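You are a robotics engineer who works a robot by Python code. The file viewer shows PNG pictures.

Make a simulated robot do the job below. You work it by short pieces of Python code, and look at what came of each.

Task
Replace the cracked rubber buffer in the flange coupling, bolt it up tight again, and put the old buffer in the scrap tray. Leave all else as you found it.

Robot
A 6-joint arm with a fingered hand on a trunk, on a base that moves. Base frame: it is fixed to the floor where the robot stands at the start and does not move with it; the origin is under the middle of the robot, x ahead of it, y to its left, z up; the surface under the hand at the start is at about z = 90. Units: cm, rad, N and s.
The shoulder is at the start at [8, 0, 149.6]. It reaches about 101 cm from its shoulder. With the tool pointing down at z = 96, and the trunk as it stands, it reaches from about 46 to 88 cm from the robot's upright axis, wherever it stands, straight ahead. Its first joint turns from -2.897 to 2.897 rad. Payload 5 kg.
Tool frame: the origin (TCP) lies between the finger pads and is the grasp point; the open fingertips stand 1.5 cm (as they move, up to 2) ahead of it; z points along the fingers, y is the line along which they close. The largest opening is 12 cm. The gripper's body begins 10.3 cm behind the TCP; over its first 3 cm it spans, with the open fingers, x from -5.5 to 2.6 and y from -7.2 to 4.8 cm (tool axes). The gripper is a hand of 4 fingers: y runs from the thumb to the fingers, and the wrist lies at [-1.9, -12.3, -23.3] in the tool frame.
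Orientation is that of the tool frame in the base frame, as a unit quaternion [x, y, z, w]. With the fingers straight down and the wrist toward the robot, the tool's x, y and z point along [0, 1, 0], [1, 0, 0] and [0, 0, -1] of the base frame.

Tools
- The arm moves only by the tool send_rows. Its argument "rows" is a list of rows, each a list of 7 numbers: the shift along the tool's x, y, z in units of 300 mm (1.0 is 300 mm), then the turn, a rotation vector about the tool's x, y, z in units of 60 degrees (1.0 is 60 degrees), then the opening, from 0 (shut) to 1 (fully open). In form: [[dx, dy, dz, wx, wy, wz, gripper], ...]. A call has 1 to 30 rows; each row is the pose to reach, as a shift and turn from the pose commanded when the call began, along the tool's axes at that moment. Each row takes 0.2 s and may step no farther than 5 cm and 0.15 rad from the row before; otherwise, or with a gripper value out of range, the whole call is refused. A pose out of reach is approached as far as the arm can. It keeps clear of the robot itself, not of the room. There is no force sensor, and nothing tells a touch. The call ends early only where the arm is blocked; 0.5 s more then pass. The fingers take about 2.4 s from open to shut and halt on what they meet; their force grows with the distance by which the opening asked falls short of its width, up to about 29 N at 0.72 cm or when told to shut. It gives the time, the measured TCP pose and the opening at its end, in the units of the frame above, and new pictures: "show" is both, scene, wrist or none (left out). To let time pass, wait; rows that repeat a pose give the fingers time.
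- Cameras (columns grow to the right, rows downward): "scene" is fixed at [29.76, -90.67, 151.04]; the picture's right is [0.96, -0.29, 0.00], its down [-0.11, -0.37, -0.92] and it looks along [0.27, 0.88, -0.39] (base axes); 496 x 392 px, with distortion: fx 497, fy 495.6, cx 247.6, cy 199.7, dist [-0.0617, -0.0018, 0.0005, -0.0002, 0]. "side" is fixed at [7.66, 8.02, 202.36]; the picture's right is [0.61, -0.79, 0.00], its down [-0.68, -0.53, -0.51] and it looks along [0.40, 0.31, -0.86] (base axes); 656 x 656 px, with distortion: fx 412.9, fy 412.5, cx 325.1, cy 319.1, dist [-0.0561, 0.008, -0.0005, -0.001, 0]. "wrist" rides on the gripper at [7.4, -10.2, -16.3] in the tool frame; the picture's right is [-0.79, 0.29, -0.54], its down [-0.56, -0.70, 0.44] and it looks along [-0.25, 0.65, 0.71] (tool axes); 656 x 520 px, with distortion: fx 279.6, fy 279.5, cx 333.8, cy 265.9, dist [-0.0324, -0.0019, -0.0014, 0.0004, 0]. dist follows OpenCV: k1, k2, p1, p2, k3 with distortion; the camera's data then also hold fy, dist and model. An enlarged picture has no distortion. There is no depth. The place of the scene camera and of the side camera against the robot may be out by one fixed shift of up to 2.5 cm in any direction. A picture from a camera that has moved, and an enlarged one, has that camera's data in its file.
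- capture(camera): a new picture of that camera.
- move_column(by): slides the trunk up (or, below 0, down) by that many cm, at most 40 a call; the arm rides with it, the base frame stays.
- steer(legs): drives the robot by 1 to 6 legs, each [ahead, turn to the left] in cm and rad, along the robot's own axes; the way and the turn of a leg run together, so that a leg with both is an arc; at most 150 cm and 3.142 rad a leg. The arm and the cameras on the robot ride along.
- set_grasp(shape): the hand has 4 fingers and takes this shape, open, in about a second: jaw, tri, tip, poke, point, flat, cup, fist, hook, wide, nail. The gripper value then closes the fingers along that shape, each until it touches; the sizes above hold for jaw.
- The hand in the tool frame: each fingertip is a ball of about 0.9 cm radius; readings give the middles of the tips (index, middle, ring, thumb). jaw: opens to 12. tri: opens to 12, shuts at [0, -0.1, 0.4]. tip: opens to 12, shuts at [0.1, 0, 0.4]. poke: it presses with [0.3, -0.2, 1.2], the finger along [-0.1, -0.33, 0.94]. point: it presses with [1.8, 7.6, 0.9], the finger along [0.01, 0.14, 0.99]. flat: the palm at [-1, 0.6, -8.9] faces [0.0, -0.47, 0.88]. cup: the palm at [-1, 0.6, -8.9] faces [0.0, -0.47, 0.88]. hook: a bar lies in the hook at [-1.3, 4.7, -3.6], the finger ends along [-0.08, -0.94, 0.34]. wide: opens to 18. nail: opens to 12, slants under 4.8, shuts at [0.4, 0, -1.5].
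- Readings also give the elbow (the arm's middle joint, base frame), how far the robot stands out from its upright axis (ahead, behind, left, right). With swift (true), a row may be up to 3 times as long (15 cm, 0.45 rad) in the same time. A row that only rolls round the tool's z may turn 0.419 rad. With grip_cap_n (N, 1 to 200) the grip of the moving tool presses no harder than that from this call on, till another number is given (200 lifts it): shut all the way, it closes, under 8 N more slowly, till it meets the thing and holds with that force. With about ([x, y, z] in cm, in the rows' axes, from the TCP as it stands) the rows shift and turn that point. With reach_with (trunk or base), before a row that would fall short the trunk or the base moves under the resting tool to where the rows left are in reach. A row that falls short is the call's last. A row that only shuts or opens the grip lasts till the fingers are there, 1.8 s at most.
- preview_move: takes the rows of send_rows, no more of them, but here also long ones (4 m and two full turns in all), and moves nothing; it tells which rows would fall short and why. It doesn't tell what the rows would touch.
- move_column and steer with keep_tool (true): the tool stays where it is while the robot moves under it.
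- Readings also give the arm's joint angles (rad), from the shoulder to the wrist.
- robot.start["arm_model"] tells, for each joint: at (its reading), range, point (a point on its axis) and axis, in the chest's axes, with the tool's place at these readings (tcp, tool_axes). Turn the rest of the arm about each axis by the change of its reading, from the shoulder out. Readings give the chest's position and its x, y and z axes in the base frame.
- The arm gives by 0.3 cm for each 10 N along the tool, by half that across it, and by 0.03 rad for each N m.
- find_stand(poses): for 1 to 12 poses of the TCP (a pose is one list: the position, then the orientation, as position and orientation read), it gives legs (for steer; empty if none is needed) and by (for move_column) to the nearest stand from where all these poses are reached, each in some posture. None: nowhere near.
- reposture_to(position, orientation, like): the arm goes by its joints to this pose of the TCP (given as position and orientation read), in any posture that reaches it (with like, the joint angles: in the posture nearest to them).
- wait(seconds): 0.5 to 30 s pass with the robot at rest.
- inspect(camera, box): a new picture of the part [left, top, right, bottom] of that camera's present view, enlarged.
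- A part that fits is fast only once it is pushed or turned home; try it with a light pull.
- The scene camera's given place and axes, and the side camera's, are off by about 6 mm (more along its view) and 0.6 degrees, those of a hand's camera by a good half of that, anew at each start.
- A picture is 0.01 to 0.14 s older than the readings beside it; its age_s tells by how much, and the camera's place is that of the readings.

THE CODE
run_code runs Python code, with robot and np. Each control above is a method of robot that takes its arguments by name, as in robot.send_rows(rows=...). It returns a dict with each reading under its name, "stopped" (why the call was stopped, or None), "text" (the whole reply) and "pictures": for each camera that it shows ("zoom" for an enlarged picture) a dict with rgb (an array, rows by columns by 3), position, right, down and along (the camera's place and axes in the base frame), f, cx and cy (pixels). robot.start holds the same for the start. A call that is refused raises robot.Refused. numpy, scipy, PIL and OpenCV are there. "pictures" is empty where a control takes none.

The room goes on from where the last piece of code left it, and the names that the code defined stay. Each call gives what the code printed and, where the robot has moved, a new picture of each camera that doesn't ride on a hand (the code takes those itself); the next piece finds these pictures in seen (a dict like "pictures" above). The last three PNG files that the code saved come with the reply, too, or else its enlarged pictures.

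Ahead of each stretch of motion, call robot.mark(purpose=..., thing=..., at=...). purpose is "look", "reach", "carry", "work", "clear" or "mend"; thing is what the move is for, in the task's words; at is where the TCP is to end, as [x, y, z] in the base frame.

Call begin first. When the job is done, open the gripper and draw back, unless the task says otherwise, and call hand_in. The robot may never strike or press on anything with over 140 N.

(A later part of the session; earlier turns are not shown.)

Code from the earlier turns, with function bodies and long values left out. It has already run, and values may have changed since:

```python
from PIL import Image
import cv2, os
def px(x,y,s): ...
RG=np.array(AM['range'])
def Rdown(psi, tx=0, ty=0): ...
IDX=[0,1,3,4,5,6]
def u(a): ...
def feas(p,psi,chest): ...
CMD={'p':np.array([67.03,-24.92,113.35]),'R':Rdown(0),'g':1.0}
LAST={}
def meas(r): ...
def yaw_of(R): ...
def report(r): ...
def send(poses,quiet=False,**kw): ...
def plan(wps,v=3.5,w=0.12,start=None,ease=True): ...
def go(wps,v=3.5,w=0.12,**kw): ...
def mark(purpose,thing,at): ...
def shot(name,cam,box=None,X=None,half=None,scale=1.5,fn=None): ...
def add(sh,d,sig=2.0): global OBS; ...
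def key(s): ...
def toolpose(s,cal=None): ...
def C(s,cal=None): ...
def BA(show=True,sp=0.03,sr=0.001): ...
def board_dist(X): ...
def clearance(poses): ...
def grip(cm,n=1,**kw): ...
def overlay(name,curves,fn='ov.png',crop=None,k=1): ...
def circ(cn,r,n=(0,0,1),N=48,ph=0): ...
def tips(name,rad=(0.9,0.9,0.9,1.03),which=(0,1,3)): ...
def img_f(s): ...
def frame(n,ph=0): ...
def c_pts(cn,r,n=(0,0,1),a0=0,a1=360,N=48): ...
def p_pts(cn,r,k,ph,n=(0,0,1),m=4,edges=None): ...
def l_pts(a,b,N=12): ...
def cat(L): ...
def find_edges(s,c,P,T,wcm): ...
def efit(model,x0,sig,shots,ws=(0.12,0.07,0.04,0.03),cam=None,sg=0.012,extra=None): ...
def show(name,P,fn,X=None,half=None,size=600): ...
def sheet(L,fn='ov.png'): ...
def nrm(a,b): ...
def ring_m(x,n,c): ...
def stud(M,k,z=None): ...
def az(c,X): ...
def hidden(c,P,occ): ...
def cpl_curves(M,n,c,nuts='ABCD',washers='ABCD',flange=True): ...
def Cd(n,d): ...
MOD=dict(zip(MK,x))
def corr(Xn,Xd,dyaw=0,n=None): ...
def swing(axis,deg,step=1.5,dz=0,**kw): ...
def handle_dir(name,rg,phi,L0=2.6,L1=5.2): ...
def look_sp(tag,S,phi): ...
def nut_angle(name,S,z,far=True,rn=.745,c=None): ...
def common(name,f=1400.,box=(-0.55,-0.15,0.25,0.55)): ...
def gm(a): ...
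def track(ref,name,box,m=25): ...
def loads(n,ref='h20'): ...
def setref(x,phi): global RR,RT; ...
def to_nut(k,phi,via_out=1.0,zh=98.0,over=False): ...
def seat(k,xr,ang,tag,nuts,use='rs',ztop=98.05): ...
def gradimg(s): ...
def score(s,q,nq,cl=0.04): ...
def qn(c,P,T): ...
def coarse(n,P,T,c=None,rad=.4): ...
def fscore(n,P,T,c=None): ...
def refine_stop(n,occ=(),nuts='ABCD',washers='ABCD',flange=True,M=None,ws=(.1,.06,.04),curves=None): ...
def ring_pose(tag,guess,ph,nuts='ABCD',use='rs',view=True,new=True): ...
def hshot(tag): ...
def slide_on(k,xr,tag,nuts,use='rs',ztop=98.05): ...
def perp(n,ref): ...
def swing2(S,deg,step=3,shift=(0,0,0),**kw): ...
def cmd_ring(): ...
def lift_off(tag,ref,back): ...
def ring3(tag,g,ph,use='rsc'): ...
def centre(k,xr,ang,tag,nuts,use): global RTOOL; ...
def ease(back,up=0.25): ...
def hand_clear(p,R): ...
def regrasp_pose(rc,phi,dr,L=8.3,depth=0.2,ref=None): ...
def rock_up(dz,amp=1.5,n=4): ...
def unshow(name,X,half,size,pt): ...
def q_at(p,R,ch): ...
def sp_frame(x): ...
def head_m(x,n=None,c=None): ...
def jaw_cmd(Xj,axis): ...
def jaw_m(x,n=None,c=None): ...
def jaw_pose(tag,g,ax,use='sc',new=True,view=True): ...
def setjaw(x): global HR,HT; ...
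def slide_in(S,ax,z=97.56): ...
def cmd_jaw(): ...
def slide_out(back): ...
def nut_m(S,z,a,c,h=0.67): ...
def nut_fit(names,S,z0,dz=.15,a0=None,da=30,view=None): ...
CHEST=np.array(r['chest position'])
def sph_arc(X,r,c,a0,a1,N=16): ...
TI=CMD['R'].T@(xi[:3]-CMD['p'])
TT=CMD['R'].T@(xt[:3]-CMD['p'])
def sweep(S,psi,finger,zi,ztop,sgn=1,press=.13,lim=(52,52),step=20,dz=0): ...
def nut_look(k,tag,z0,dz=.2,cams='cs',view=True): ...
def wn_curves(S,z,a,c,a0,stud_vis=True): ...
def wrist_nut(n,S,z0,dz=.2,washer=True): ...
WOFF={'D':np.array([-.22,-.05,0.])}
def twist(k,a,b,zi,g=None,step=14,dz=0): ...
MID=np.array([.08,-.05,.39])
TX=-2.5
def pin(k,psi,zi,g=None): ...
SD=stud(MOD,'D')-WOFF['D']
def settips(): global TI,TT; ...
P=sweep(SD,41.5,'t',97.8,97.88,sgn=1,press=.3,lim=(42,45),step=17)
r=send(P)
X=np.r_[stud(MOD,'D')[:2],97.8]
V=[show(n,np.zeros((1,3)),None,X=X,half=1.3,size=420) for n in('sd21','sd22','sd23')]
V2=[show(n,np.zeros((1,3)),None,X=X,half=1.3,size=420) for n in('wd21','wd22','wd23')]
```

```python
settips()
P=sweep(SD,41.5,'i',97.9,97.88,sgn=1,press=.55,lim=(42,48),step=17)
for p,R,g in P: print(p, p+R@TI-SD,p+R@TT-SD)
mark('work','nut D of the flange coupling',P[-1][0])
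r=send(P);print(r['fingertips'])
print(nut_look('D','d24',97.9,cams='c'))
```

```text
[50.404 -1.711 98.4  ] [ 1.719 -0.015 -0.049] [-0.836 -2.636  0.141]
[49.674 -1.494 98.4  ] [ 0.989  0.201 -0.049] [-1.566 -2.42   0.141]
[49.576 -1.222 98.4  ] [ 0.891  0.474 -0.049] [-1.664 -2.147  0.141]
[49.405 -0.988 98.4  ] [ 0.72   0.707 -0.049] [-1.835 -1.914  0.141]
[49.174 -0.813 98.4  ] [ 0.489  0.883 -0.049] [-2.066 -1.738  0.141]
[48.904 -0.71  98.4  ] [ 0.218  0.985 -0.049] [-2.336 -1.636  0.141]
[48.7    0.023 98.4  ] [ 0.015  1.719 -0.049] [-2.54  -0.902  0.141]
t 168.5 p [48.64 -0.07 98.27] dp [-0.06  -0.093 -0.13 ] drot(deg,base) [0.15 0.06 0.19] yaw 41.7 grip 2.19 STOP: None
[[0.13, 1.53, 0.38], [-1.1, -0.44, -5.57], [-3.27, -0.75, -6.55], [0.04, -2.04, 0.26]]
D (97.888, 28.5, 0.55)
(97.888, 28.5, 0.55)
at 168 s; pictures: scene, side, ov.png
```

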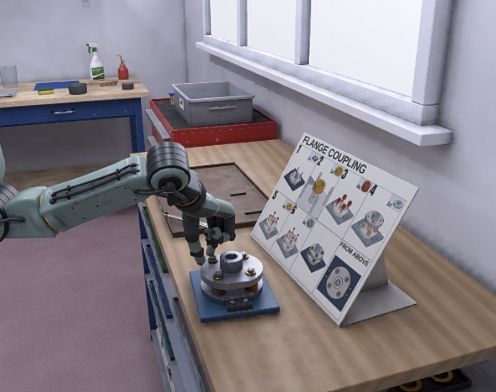

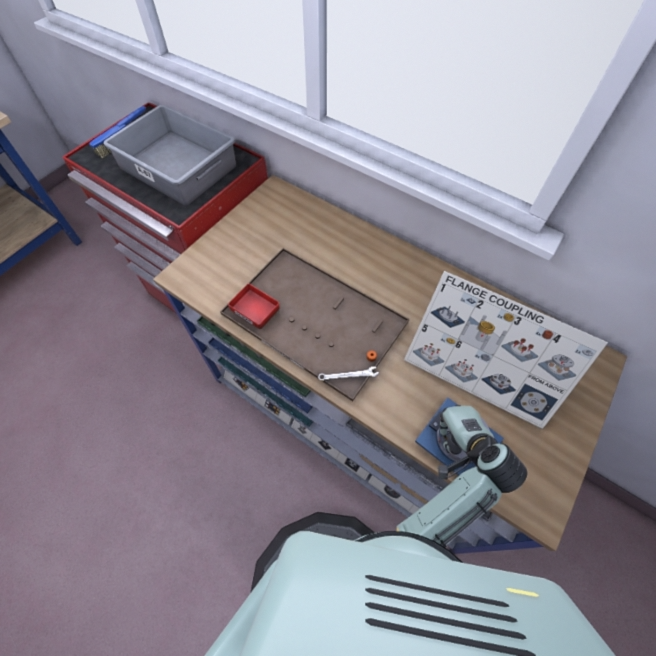

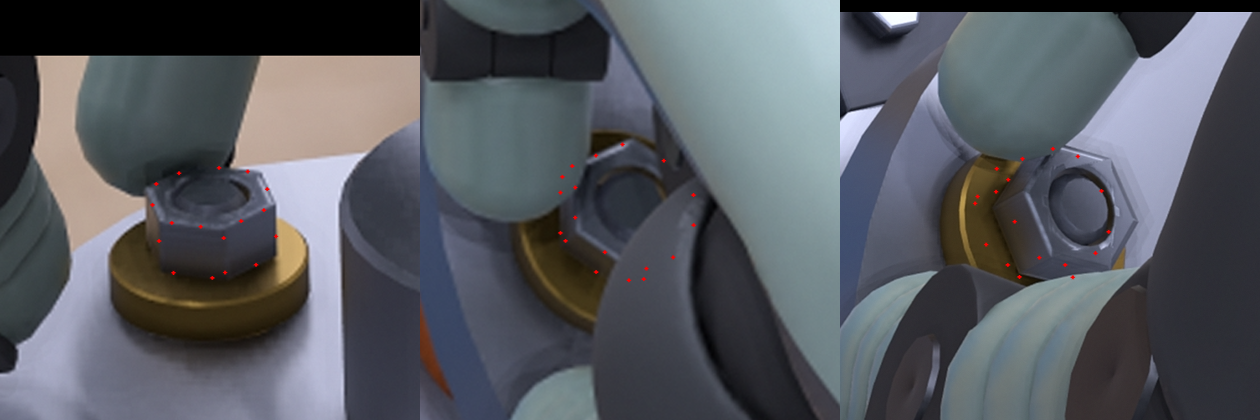

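```python
TAN={'A':-48.5,'C':-48.5,'B':41.5,'D':41.5}
def stroke(k,zi,sgn=1,half=44,g=1.6,back=True,a=None,b=None,dz=0,step=15):
    a=TAN[k]-sgn*half if a is None else a; b=TAN[k]+sgn*half if b is None else b
    P=[pin(k,a,zi,0)]+twist(k,a,b,zi,0,step=step,dz=dz)+[pin(k,b,zi+dz,g)]
    if back: P+=twist(k,b,a,zi+dz,g,step=18)
    return P
P=twist('D',41.5,-2.5,97.8,1.6,step=15)
clearance(P+twist('D',-2.5,85.5,97.8,1.6))
mark('work','nut D of the flange coupling',P[-1][0])
r=send(P);print(r['fingertips'])
print(nut_look('D','d25',97.9,cams='c'))
```

```text
clear wrist/hand/cam [24.86   9.838 31.888] ik err 0.0 q end [ 0.309  0.191  0.     1.673  0.727 -1.941 -1.554]
Traceback (most recent call last):
  File "code108", line 10, in <module>
    r=send(P);print(r['fingertips'])
  File "code10", line 19, in send
    r=robot.send_rows(rows=rows,**kw)
Refused: row 1 steps farther than a row can; nothing moved
at 168 s; pictures: scene, side
```

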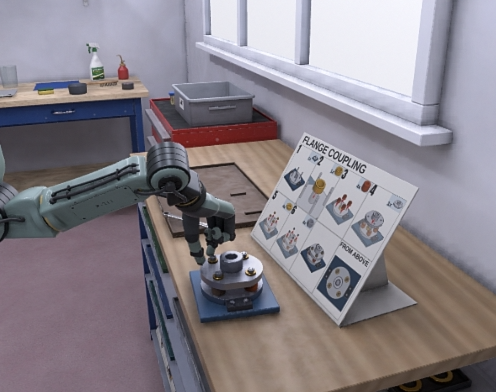

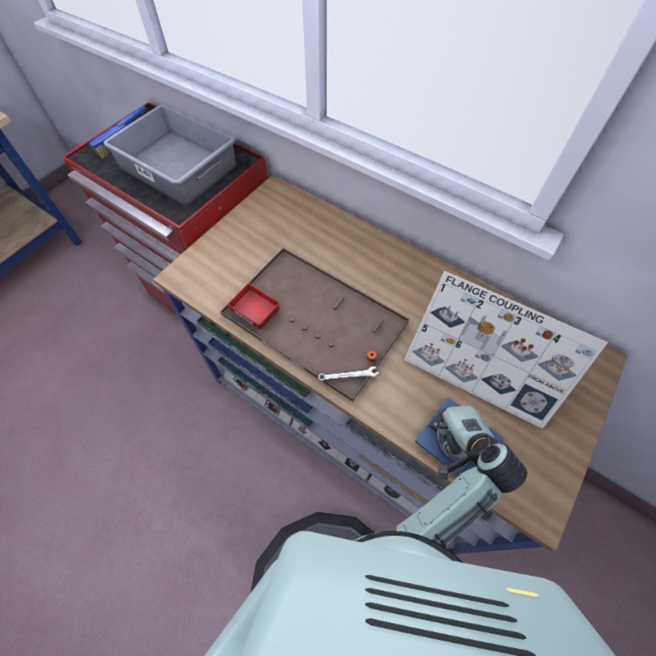

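```python
P=[pin('D',34,97.8,2.0)]+twist('D',34,-2.5,97.8,2.0,step=15)
r=send(P);print(r['fingertips'])
print(nut_look('D','d25',97.9,cams='c'))
```

```text
t 169.7 p [49.99 -0.49 98.24] dp [-0.041 -0.078  0.048] drot(deg,base) [ 0.21 -0.26  0.15] yaw -2.4 grip 1.91 STOP: None
[[0.14, 1.9, 0.46], [-1.1, -0.44, -5.57], [-3.27, -0.75, -6.55], [-0.13, -1.97, 0.43]]
D (97.873, 30.0, 0.71)
(97.873, 30.0, 0.71)
at 170 s; pictures: scene, side, ov.png
```

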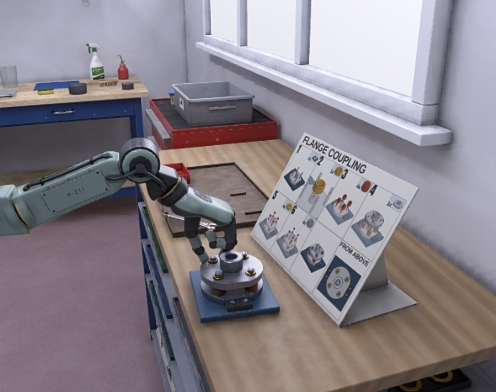

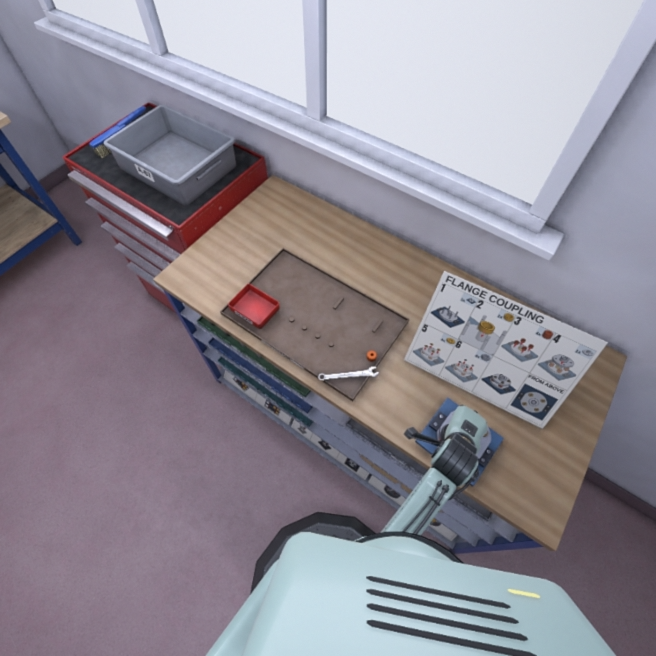

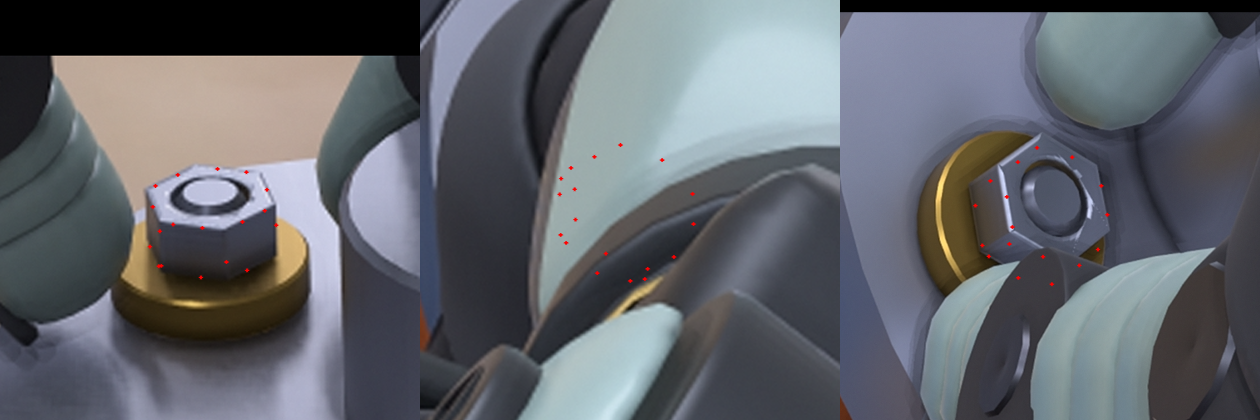

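```python
WOFF['D']=np.array([-.16,-.05,0.])
P=stroke('D',97.78,g=1.7)
P[0]=(CMD['p'],CMD['R'],0)
t0=LAST['r']['time_s']
mark('work','nut D of the flange coupling',P[-1][0])
try:
    r=send(P,grip_cap_n=10)
except robot.Refused as e: print(e)
print(r['fingertips'],r['time_s']-t0,len(P))
print(nut_look('D','d26',97.9,cams='c'))
```

```text
t 174.2 p [49.86 -0.43 98.19] dp [-0.111 -0.018  0.018] drot(deg,base) [0.05 0.07 0.23] yaw -2.3 grip 1.56 STOP: None
[[0.21, 1.6, 0.47], [-1.1, -0.38, -6.71], [-3.33, -0.63, -7.53], [0.0, -1.89, 0.41]] 4.5 13
D (97.907, 55.5, 0.76)
(97.907, 55.5, 0.76)
at 174 s; pictures: scene, side, ov.png
```

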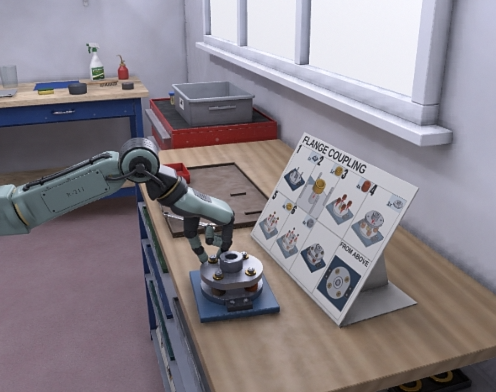

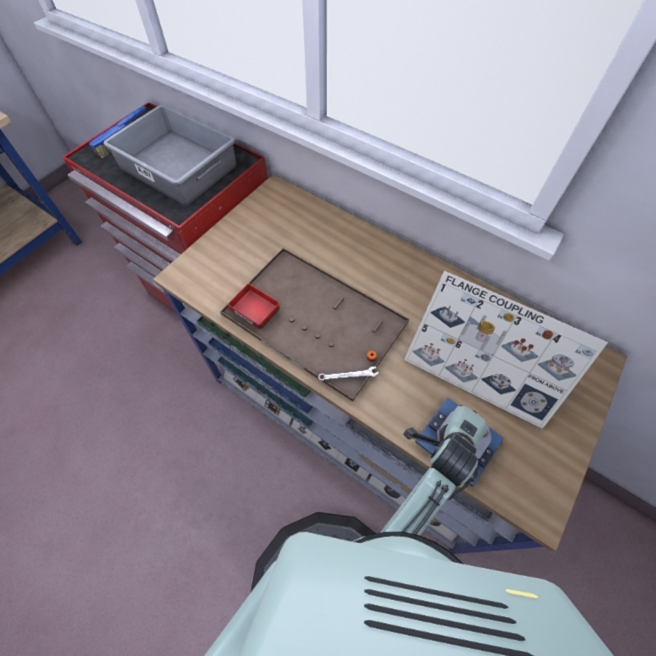

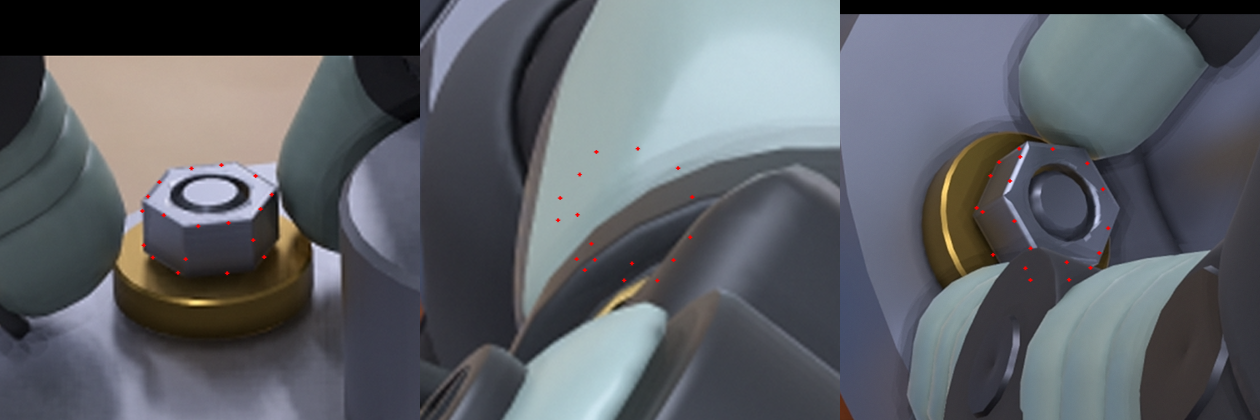

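```python
NUT={'D':dict(turn=238.,z=97.91,zi=97.78)}
def look_c(k,z0,dz=.12,tag='n'):
    S=stud(MOD,k);shot('c'+tag,'scene',X=np.r_[S[:2],z0-.2],half=3,fn='t');os.remove('t.png')
    res=nut_fit(['c'+tag],S,z0,dz);return res,show('c'+tag,nut_m(S,res[0],res[1],C('c'+tag))[0][::3],None,X=np.r_[S[:2],z0-.3],half=2.2,size=400)
def run(k,n,sgn=1,half=44,g=1.7,per=2,a=None,b=None,low=97.78,deep=.24,look=True):
    N=NUT[k];V=[]
    for j in range(0,n,per):
        P=[]
        for i in range(min(per,n-j)):
            sw=2*half if a is None else abs(b-a)
            z1=N['z']+sgn*sw*.97/360*.125;zi1=max(low,z1-deep)
            Q=stroke(k,N['zi'],sgn,half,g,a=a,b=b,dz=zi1-N['zi']);P+=Q;N['zi']=zi1;N['z']=z1;N['turn']+=sgn*sw*.97
        mark('work','nut %s of the flange coupling'%k,P[-1][0])
        r=send(P,quiet=True)
        if look:
            res,v=look_c(k,N['z']);V.append(v)
            print('t',r['time_s'],'pred z %.3f'%N['z'],'fit',res,'turn %.0f'%N['turn'],r['fingertips'][0],r['fingertips'][3])
            if res[2]>.45:
                if abs(res[0]-N['z'])>.07: print('off prediction'); break
                N['z']=(N['z']+res[0])/2
    if V: sheet(V[-3:])
run('D',6)
```

```text
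t 183.3 pred z 97.969 fit (97.948, 57.0, 0.74) turn 409 [0.19, 1.57, 0.53] [0.14, -1.78, 0.36]
t 191.4 pred z 98.018 fit (97.992, 57.0, 0.71) turn 579 [0.24, 1.59, 0.45] [0.13, -1.66, 0.3]
t 198.8 pred z 98.064 fit (98.032, 52.5, 0.64) turn 750 [0.22, 1.42, 0.4] [0.22, -1.68, 0.22]
at 199 s; pictures: scene, side, ov.png
```

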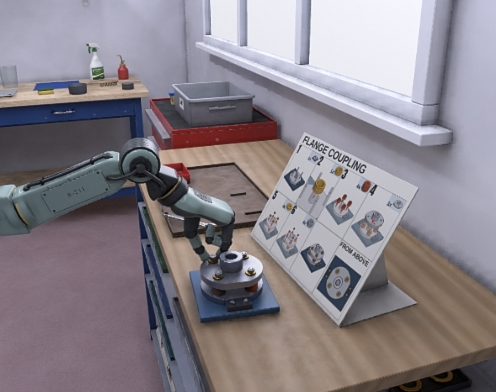

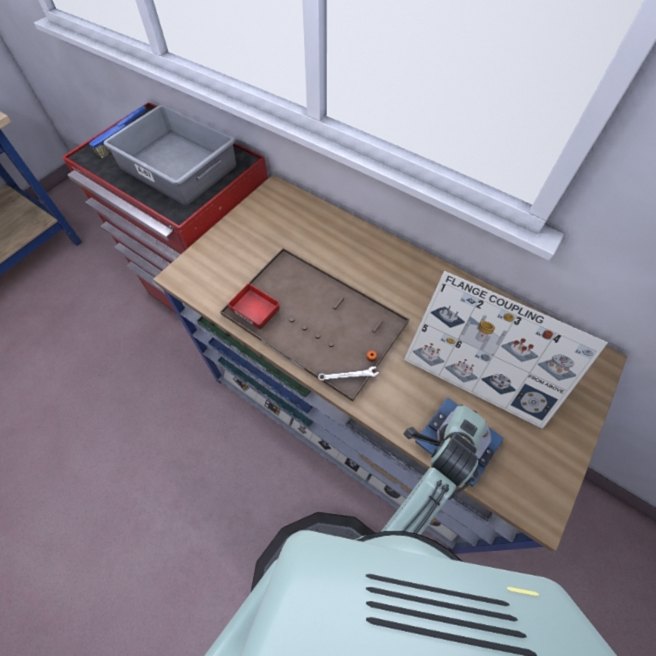

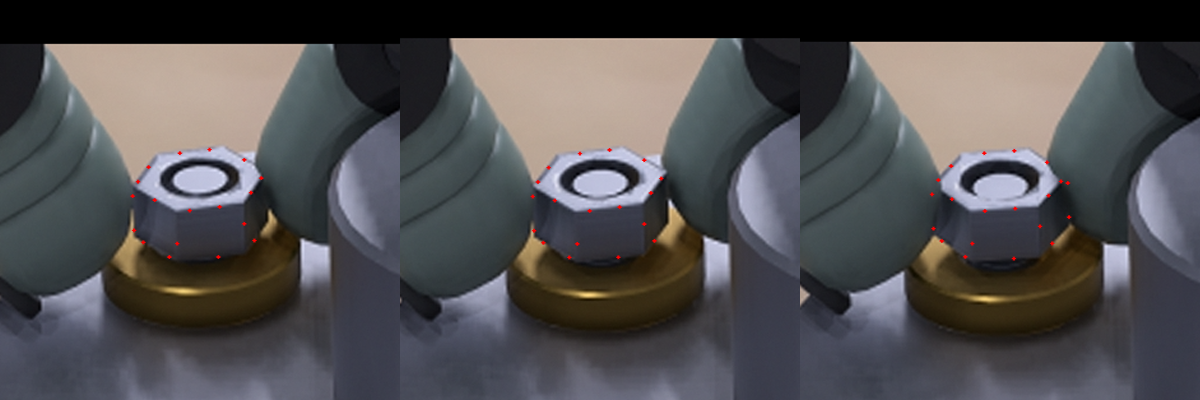

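```python
print(LAST['r']['text'])
NUT['D'].update(z=98.035,turn=595.)
zi=NUT['D']['zi'];print(zi)
def cyc(k,a,b,a2,zi,dz,g=2.0,step=15,bstep=20):
    return [pin(k,a,zi,0)]+twist(k,a,b,zi,0,step=step,dz=dz)+[pin(k,b,zi+dz,g)]+(twist(k,b,a2,zi+dz,g,step=bstep) if a2 is not None else [])
P=cyc('D',-2.5,89.5,-10.5,zi,.02)
mark('work','nut D of the flange coupling',P[-1][0])
r=send(P);print(r['fingertips']);a=look_c('D',98.06);print(a[0])
P=cyc('D',-10.5,89.5,-10.5,zi+.02,.04)
r=send(P);print(r['fingertips']);b=look_c('D',98.1);print(b[0])
NUT['D']['zi']=zi+.06
sheet([a[1],b[1]])
```

```text
time_s: 198.8
position: [49.97, -0.27, 98.14]
orientation: [0.724, 0.69, 0.014, 0.015]
grip_width: 1.84
shape: tip
fingertips: [[0.22, 1.42, 0.4], [-1.15, -0.4, -6.92], [-3.25, -0.6, -7.72], [0.22, -1.68, 0.22]]
joint angles: [0.059, -0.211, 0.0, 2.115, 0.007, -1.216, -0.012]
elbow: [3.27, 0.47, 113.5]
joints allow a turn about the tool's z of: [1.571, -1.745]
trunk travel left (down, up): [-82.0, 2.0]
robot x, y, heading: [-0.51, 0.21, -0.007]
stands out: [54.7, 29.6, 33.8, 33.8]
chest position: [0.02, -0.03, 154.08]
chest axes: [[1.0, 0.0, 0.0], [0.0, 1.0, -0.0002], [0.0, 0.0002, 1.0]]
97.82423611111109
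t 203.2 p [49.94 -0.34 98.24] dp [-0.019  0.076  0.004] drot(deg,base) [ 0.13 -0.2   0.11] yaw -10.4 grip 2.1 STOP: None
[[0.18, 1.97, 0.48], [-1.1, -0.3, -5.79], [-3.25, -0.82, -6.67], [-0.04, -2.1, 0.43]]
(98.054, 54.0, 0.74)
t 207.8 p [49.98 -0.45 98.24] dp [ 0.021 -0.034 -0.036] drot(deg,base) [ 0.07  0.05 -0.05] yaw -10.6 grip 2.08 STOP: None
[[0.09, 1.93, 0.48], [-1.23, -0.57, -5.61], [-3.27, -0.85, -6.61], [-0.02, -2.01, 0.37]]
(98.079, 1.5, 0.77)
at 208 s; pictures: scene, side, ov.png
```

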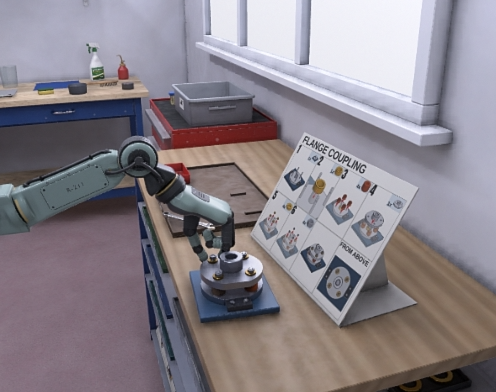

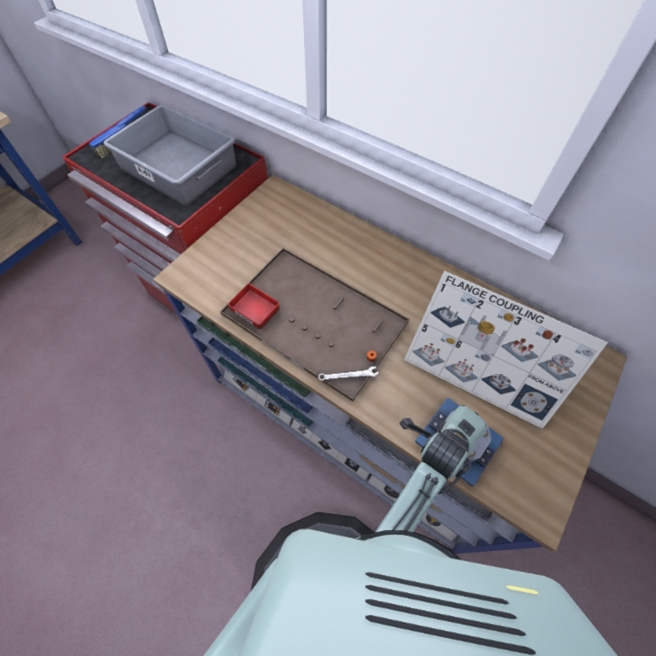

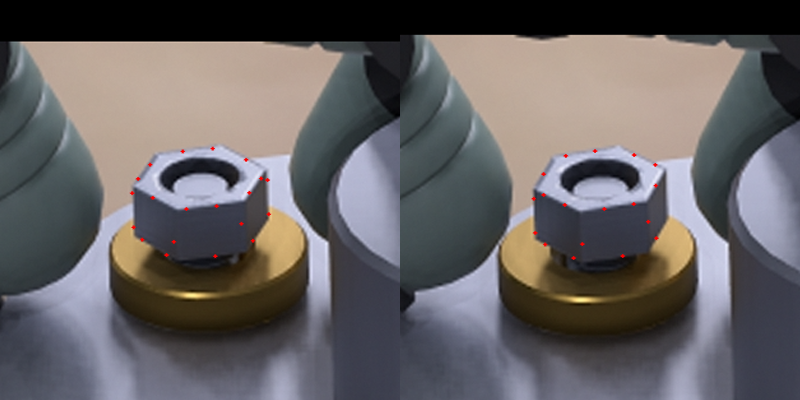

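```python
zi=NUT['D']['zi']
P=cyc('D',-10.5,91,-17,zi,.02,step=15,bstep=22)
mark('work','nut D of the flange coupling',P[-1][0])
r=send(P);print(r['fingertips']);a=look_c('D',98.11);print(a[0])
NUT['D']['zi']=zi+.02
shot('wx','wrist',X=np.r_[stud(MOD,'D')[:2],98.2],half=5,fn='t');os.remove('t.png')
sheet([cv2.resize(a[1],(600,600)),show('wx',np.zeros((1,3)),None,X=np.r_[stud(MOD,'D')[:2]+[1,-.5],98.5],half=3.5,size=600)])
```

```text
t 213.1 p [49.99 -0.37 98.27] dp [ 0.041  0.047 -0.026] drot(deg,base) [ 0.14 -0.47 -0.08] yaw -17.1 grip 1.84 STOP: None
[[0.22, 1.83, 0.51], [-1.17, -0.53, -5.55], [-3.29, -0.84, -6.64], [-0.14, -1.98, 0.37]]
(98.121, 55.5, 0.76)
at 213 s; pictures: scene, side, ov.png
```

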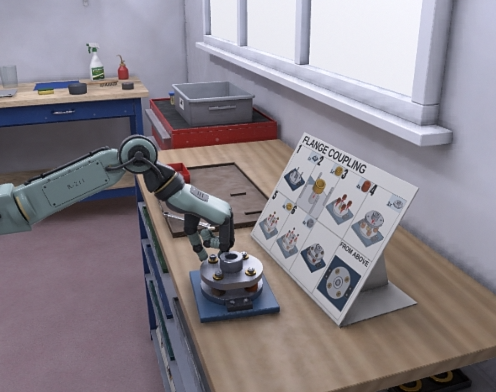

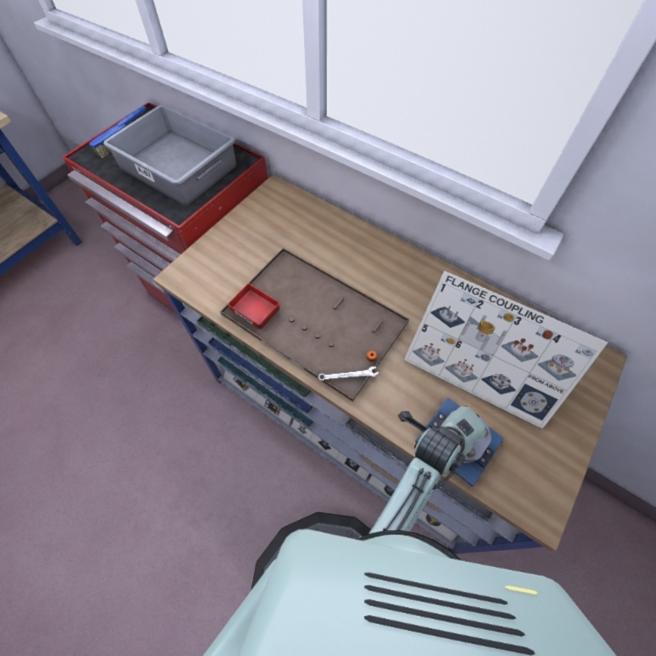

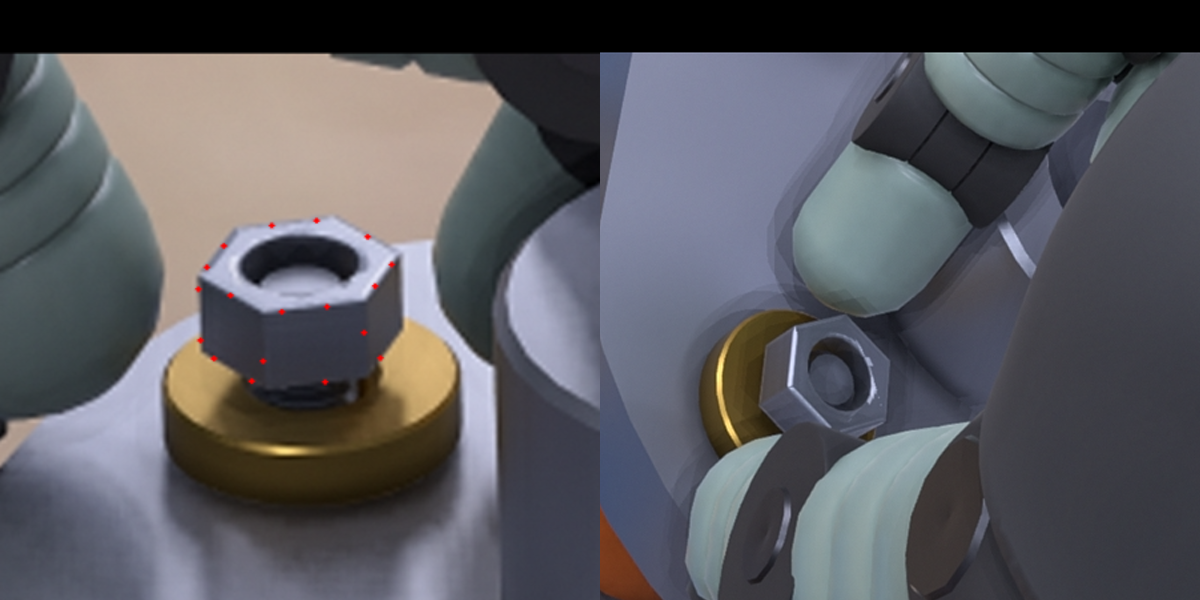

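```python
NUT['D'].update(z=98.121,turn=839.)
def run(k,n,a,b,g=2.0,low=97.78,deep=.26,gain=120,step=15.5,bstep=22):
    N=NUT[k];V=[];sg=np.sign(b-a)
    for j in range(n):
        z1=N['z']+sg*gain/360*.125;zi1=max(low,z1-deep)
        P=cyc(k,a,b,a,N['zi'],zi1-N['zi'],g,step,bstep);N['zi']=zi1
        mark('work','nut %s of the flange coupling'%k,P[-1][0])
        r=send(P,quiet=True)
        res,v=look_c(k,z1);V.append(v)
        print('t',r['time_s'],'pred z %.3f'%z1,'fit',res,r['fingertips'][0],r['fingertips'][3])
        if res[2]>.45:
            N['z']=res[0]
            if abs(res[0]-z1)>.05: print('off prediction'); break
        else: N['z']=z1
    sheet(V[-3:])
run('D',4,-17,91)
```

```text
t 218.4 pred z 98.163 fit (98.166, 57.0, 0.76) [0.1, 1.85, 0.41] [0.0, -2.06, 0.34]
t 223.7 pred z 98.208 fit (98.206, 57.0, 0.78) [0.16, 1.68, 0.52] [0.0, -2.06, 0.34]
t 228.9 pred z 98.248 fit (98.251, 58.5, 0.76) [0.28, 1.89, 0.5] [0.0, -2.13, 0.35]
t 234.1 pred z 98.293 fit (98.292, 0.0, 0.78) [0.18, 1.73, 0.5] [-0.12, -2.09, 0.38]
at 234 s; pictures: scene, side, ov.png
```

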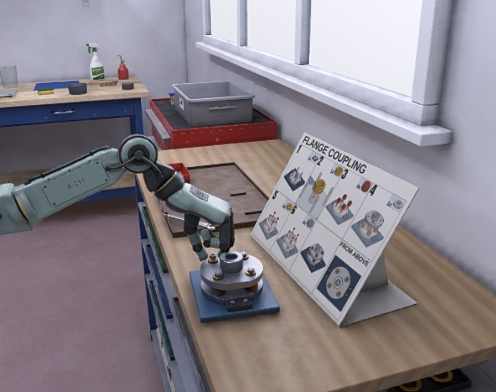

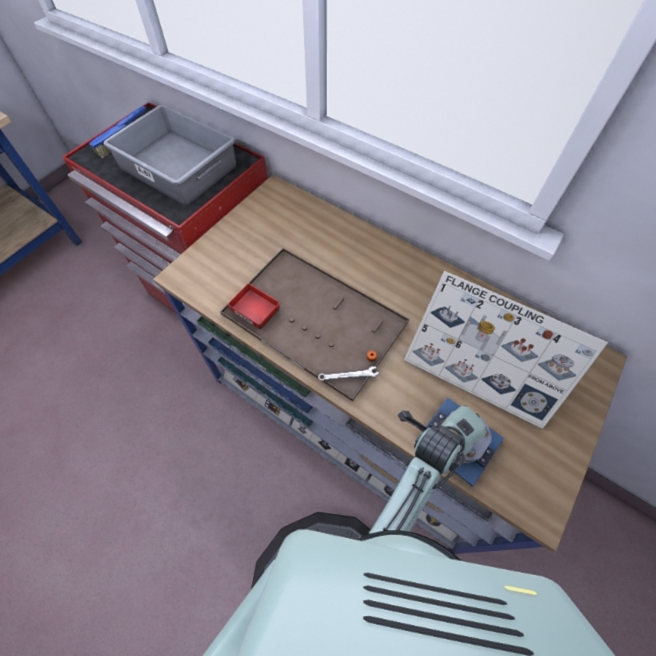

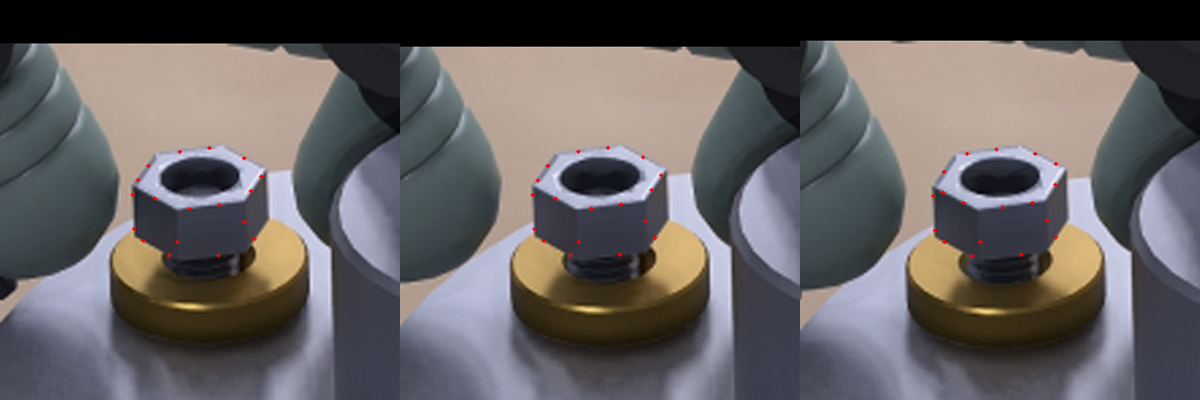

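```python
def end_look(k,z,tag):
    S=stud(MOD,k);X=np.r_[S[:2],z-.2]
    for c_,cam in(('c','scene'),('s','side'),('w','wrist')): shot(c_+tag,cam,X=X,half=3 if cam!='side' else 3.5,fn='t')
    os.remove('t.png')
    return [show(c_+tag,nut_m(S,z,a_end,C(c_+tag))[0][::2],None,X=X,half=2.0,size=420) for c_ in 'csw']
print(NUT['D'])
a_end=91-30
P=[pin('D',-17,97.9,1.5),pin('D',-17,97.9,0)]+twist('D',-17,91,97.9,0,step=15.5,dz=.3)
mark('work','nut D of the flange coupling',P[-1][0])
r=send(P);print(r['fingertips'])
V=end_look('D',98.334,'e1');sheet(V)
print(nut_fit(['se1'],stud(MOD,'D'),98.45,.3))
```

```text
{'turn': 839.0, 'z': 98.292, 'zi': np.float64(98.03266666666667)}
t 236.8 p [49.84 -0.27 98.32] dp [-0.181  0.027 -0.272] drot(deg,base) [-0.09 -0.25  0.03] yaw 91.0 grip 1.19 STOP: None
[[0.34, 1.3, 0.39], [-1.11, -0.34, -6.95], [-3.3, -0.53, -7.8], [0.0, -1.42, 0.31]]
(98.338, 0.0, 0.41)
at 237 s; pictures: scene, side, ov.png
```

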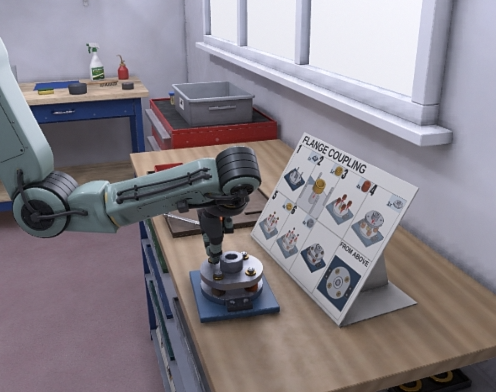

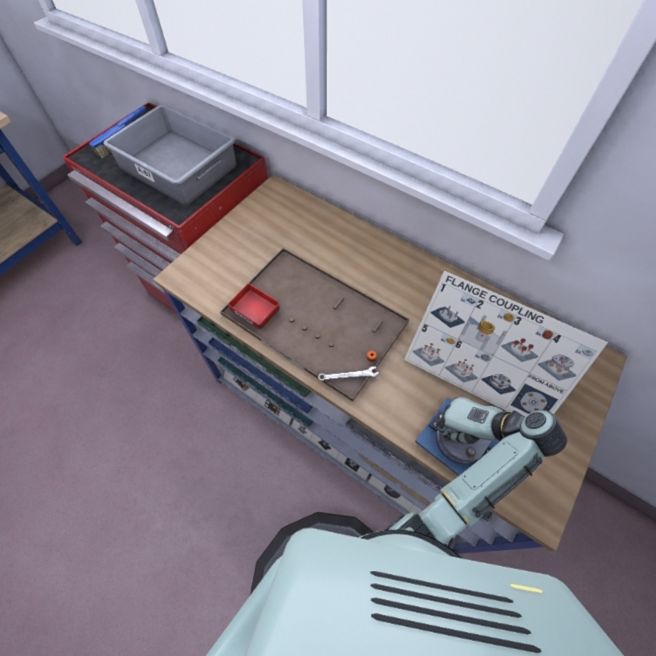

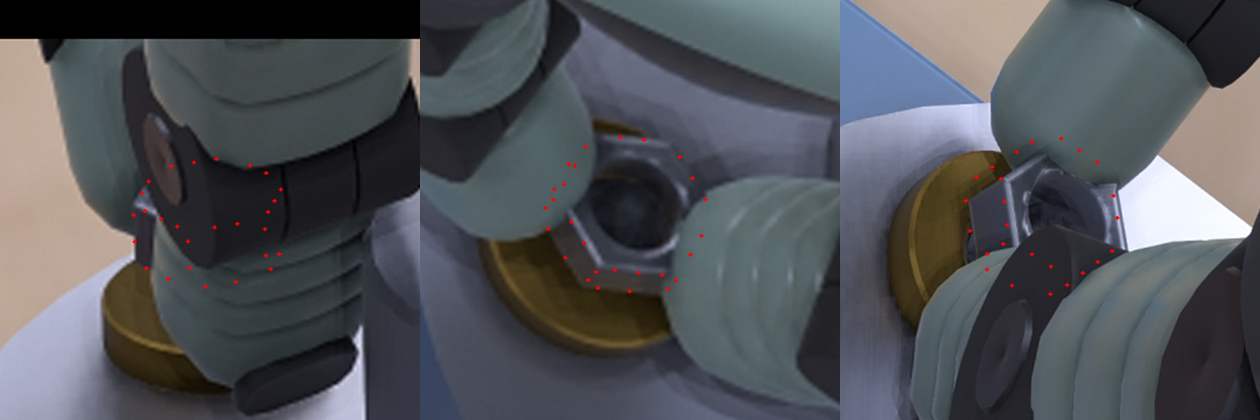

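```python
NUT['D'].update(z=98.335,turn=1443.,zi=98.2)
def late(k,a,b,lift=.27,deep=.4,g=2.0,nmax=8):
    """from the end of a stroke, fingers shut: open, back, shut, twist with a pull; stops when the nut seems free"""
    global a_end
    N=NUT[k];a_end=b-30
    for j in range(nmax):
        zi=N['z']-deep
        P=[(CMD['p'],CMD['R'],g/12)]+twist(k,b,a,N['zi'],g,step=22,dz=zi-N['zi'])
        mark('work','nut %s of the flange coupling'%k,P[-1][0])
        r=send(P,quiet=True);res,v=look_c(k,N['z'],.2)
        print(' back: fit',res,'pred %.3f'%N['z'])
        if res[2]<.5 or abs(res[0]-N['z'])>.03: sheet([v]);N['zi']=zi;print('differs');return 'open'
        P=[pin(k,a,zi,0)]+twist(k,a,b,zi,0,step=15.5,dz=lift);N['zi']=zi+lift;N['z']=res[0]+.042;N['turn']+=120
        r=send(P,quiet=True);dz=r['position'][2]-CMD['p'][2]
        V=end_look(k,N['z'],'e1');f=nut_fit(['se1'],stud(MOD,k),N['z']+.1,.3)
        print('t',r['time_s'],'turn',N['turn'],'pred %.3f'%N['z'],'dz %.2f'%dz,'side',f,r['fingertips'][0],r['fingertips'][3])
        if f[0]-N['z']>.08 or dz>-.08: break
    sheet(V);return 'shut'
late('D',-17,91)
```

```text
back: fit (98.332, 1.5, 0.79) pred 98.335
t 242.5 turn 1563.0 pred 98.374 dz -0.11 side (98.476, 0.0, 0.3) [0.25, 1.18, 0.51] [0.04, -1.49, 0.3]
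at 243 s; pictures: scene, side, ov.png
```

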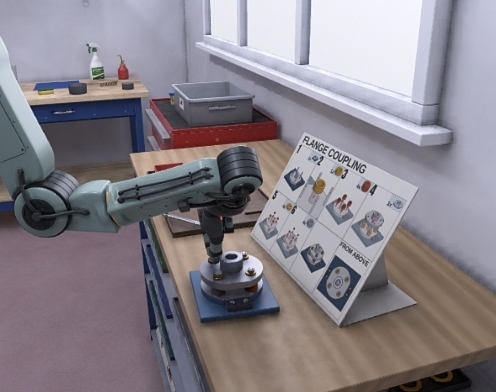

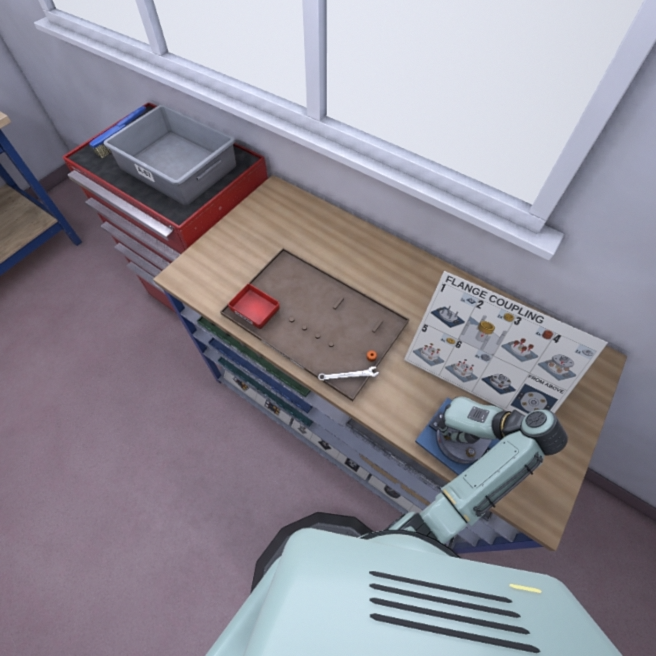

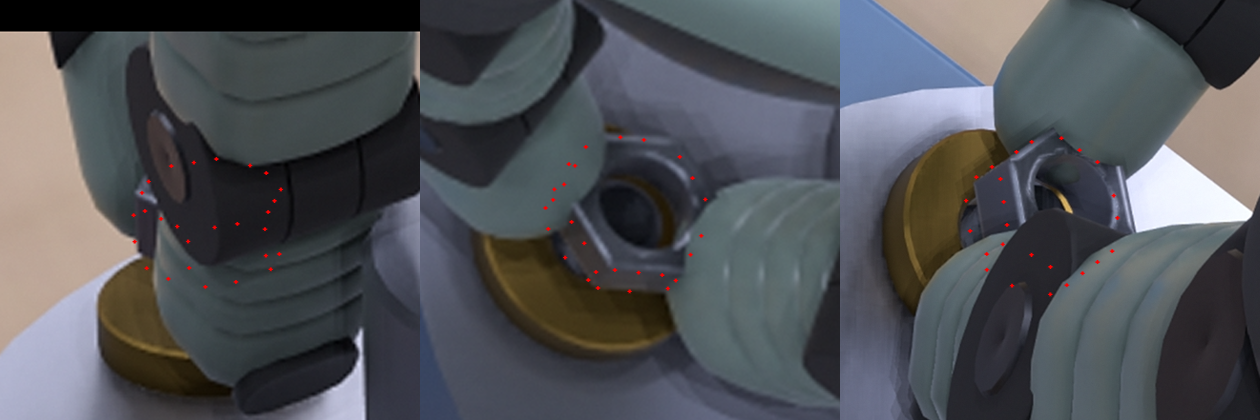

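```python
PEG=[np.array([55.3,40.7,91.4]),np.array([55.15,45.6,91.4]),np.array([55.0,50.6,91.4]),np.array([54.9,55.6,91.4])]
p0=CMD['p'].copy();R0=CMD['R'].copy()
Rp=Rdown(15,tx=TX)
tgt=PEG[0]+[0,0,2.6]-Rp@np.r_[MID[:2],0]
P=plan([(p0+[0,0,1.0],None,None),(p0+[0,.5,3.2],None,None),((51.5,14,101.5),Rdown(68,tx=TX),None),((54.8,36,97),Rdown(22,tx=TX),None),(tgt,Rp,None)],v=[.6,1.5,4,4,2],w=.14)
clearance(P);print(len(P))
mark('carry','nut D of the flange coupling',tgt)
r=send(P[:4]);print(r['fingertips'])
sheet(end_look('D',r['position'][2],'e2'))
```

```text
clear wrist/hand/cam [29.984  7.87  31.72 ] ik err 0.0478 q end [-0.884  0.973  0.     0.208 -0.502 -1.563  2.306]
19
t 243.4 p [49.93 -0.26 99.35] dp [-0.091 -0.312 -2.274] drot(deg,base) [0.02 0.21 0.04] yaw 91.0 grip 0.85 STOP: None
[[0.25, 1.18, 0.51], [-1.13, -0.14, -6.91], [-3.29, -0.44, -7.78], [0.04, -1.49, 0.3]]
at 243 s; pictures: scene, side, ov.png
```

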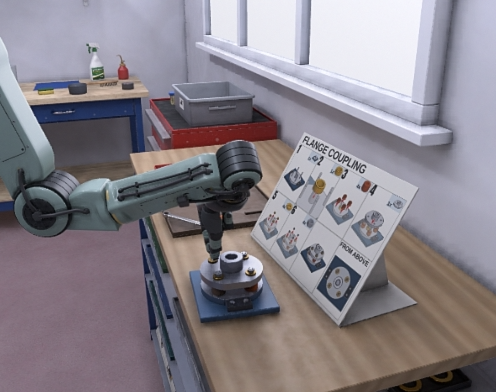

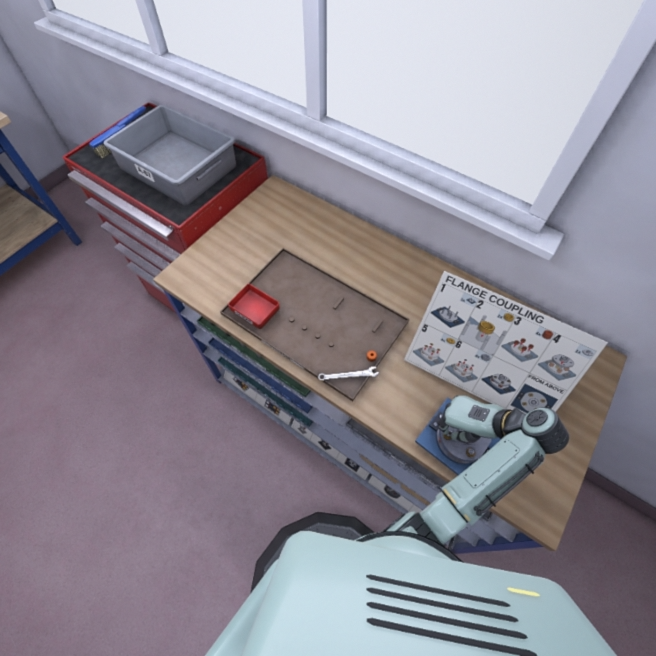

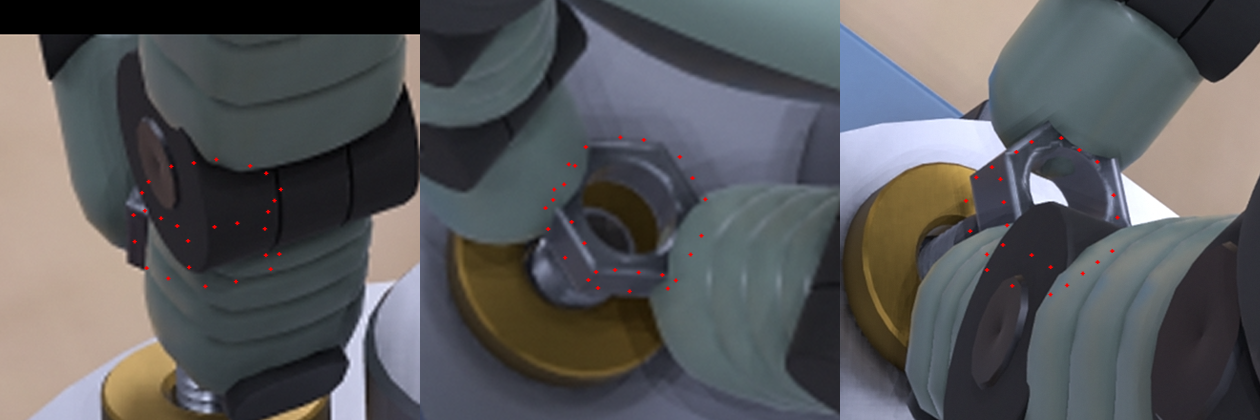

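```python
am=robot.start['arm_model']
for dz in(0,-.3,-.7,-1.2,.3):
    print(dz,robot.preview_move(rows=[[0,0,-dz/30,0,0,0,0]])['text'])
IDXs=IDX;print(IDX,RG)
def wb(p,R,ch=None):
    q,e=q_at(p,R,CHEST if ch is None else ch);return round(q[5],3),round(e,4)
for z in(98.6,99.2,99.4,100.06): print(z,wb([50.02,-.3,z],CMD['R']))
```

```text
0 every row is in reach
fingertips at the last pose, as now bent (base frame): [[49.8, 1.0, 99.0], [51.1, -0.7, 106.3], [53.3, -1.0, 107.2], [50.0, -1.7, 99.1]]
-0.3 every row is in reach
fingertips at the last pose, as now bent (base frame): [[49.8, 1.0, 98.7], [51.1, -0.7, 106.0], [53.3, -1.0, 106.9], [50.0, -1.7, 98.8]]
-0.7 every row is in reach
fingertips at the last pose, as now bent (base frame): [[49.8, 1.0, 98.3], [51.1, -0.7, 105.6], [53.3, -1.0, 106.5], [50.0, -1.7, 98.4]]
-1.2 every row is in reach
fingertips at the last pose, as now bent (base frame): [[49.8, 1.1, 97.8], [51.1, -0.7, 105.1], [53.3, -1.0, 106.0], [50.0, -1.6, 97.9]]
0.3 every row is in reach
fingertips at the last pose, as now bent (base frame): [[49.8, 1.0, 99.3], [51.1, -0.7, 106.6], [53.3, -1.0, 107.5], [50.0, -1.7, 99.4]]
[0, 1, 3, 4, 5, 6] [[-2.862  2.862]
 [-1.152  2.164]
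 [ 0.     0.   ]
 [ 0.035  2.566]
 [-2.862  2.862]
 [-2.007  2.007]
 [-3.002  3.002]]
98.6 (np.float64(-1.295), np.float64(0.0))
99.2 (np.float64(-1.313), np.float64(0.0))
99.4 (np.float64(-1.319), np.float64(0.0))
100.06 (np.float64(-1.34), np.float64(0.0))
at 243 s; pictures: scene, side
```

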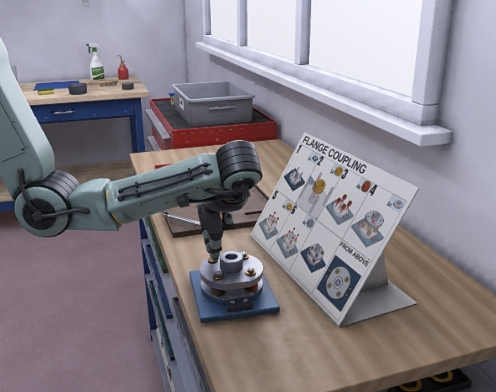

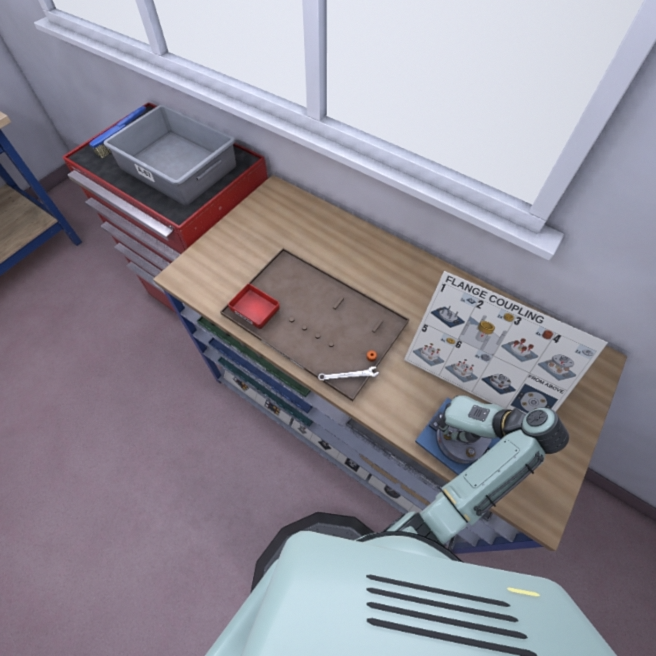

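```python
import re
def pv_tips(row):
    t=robot.preview_move(rows=[row])['text'];m=re.search(r'\(base frame\): (\[\[.*\]\])',t)
    return np.array(eval(m.group(1))) if m else None
print(robot.preview_move(rows=[[0,0,3.0,0,0,0,0]])['text'])
```

```text
would fall short: row 1 (row 1: the arm is stretched; short by 62.5 cm and 0.0 rad; the last pose is in reach with the trunk moved by -70.0 cm; with reach_with the robot looks for a place from which the rows are in reach)
fingertips at the last pose, as now bent (base frame): [[50.0, 5.0, 9.1], [51.3, 3.3, 16.4], [53.5, 3.0, 17.3], [50.2, 2.3, 9.1]]
at 243 s; pictures: scene, side
```

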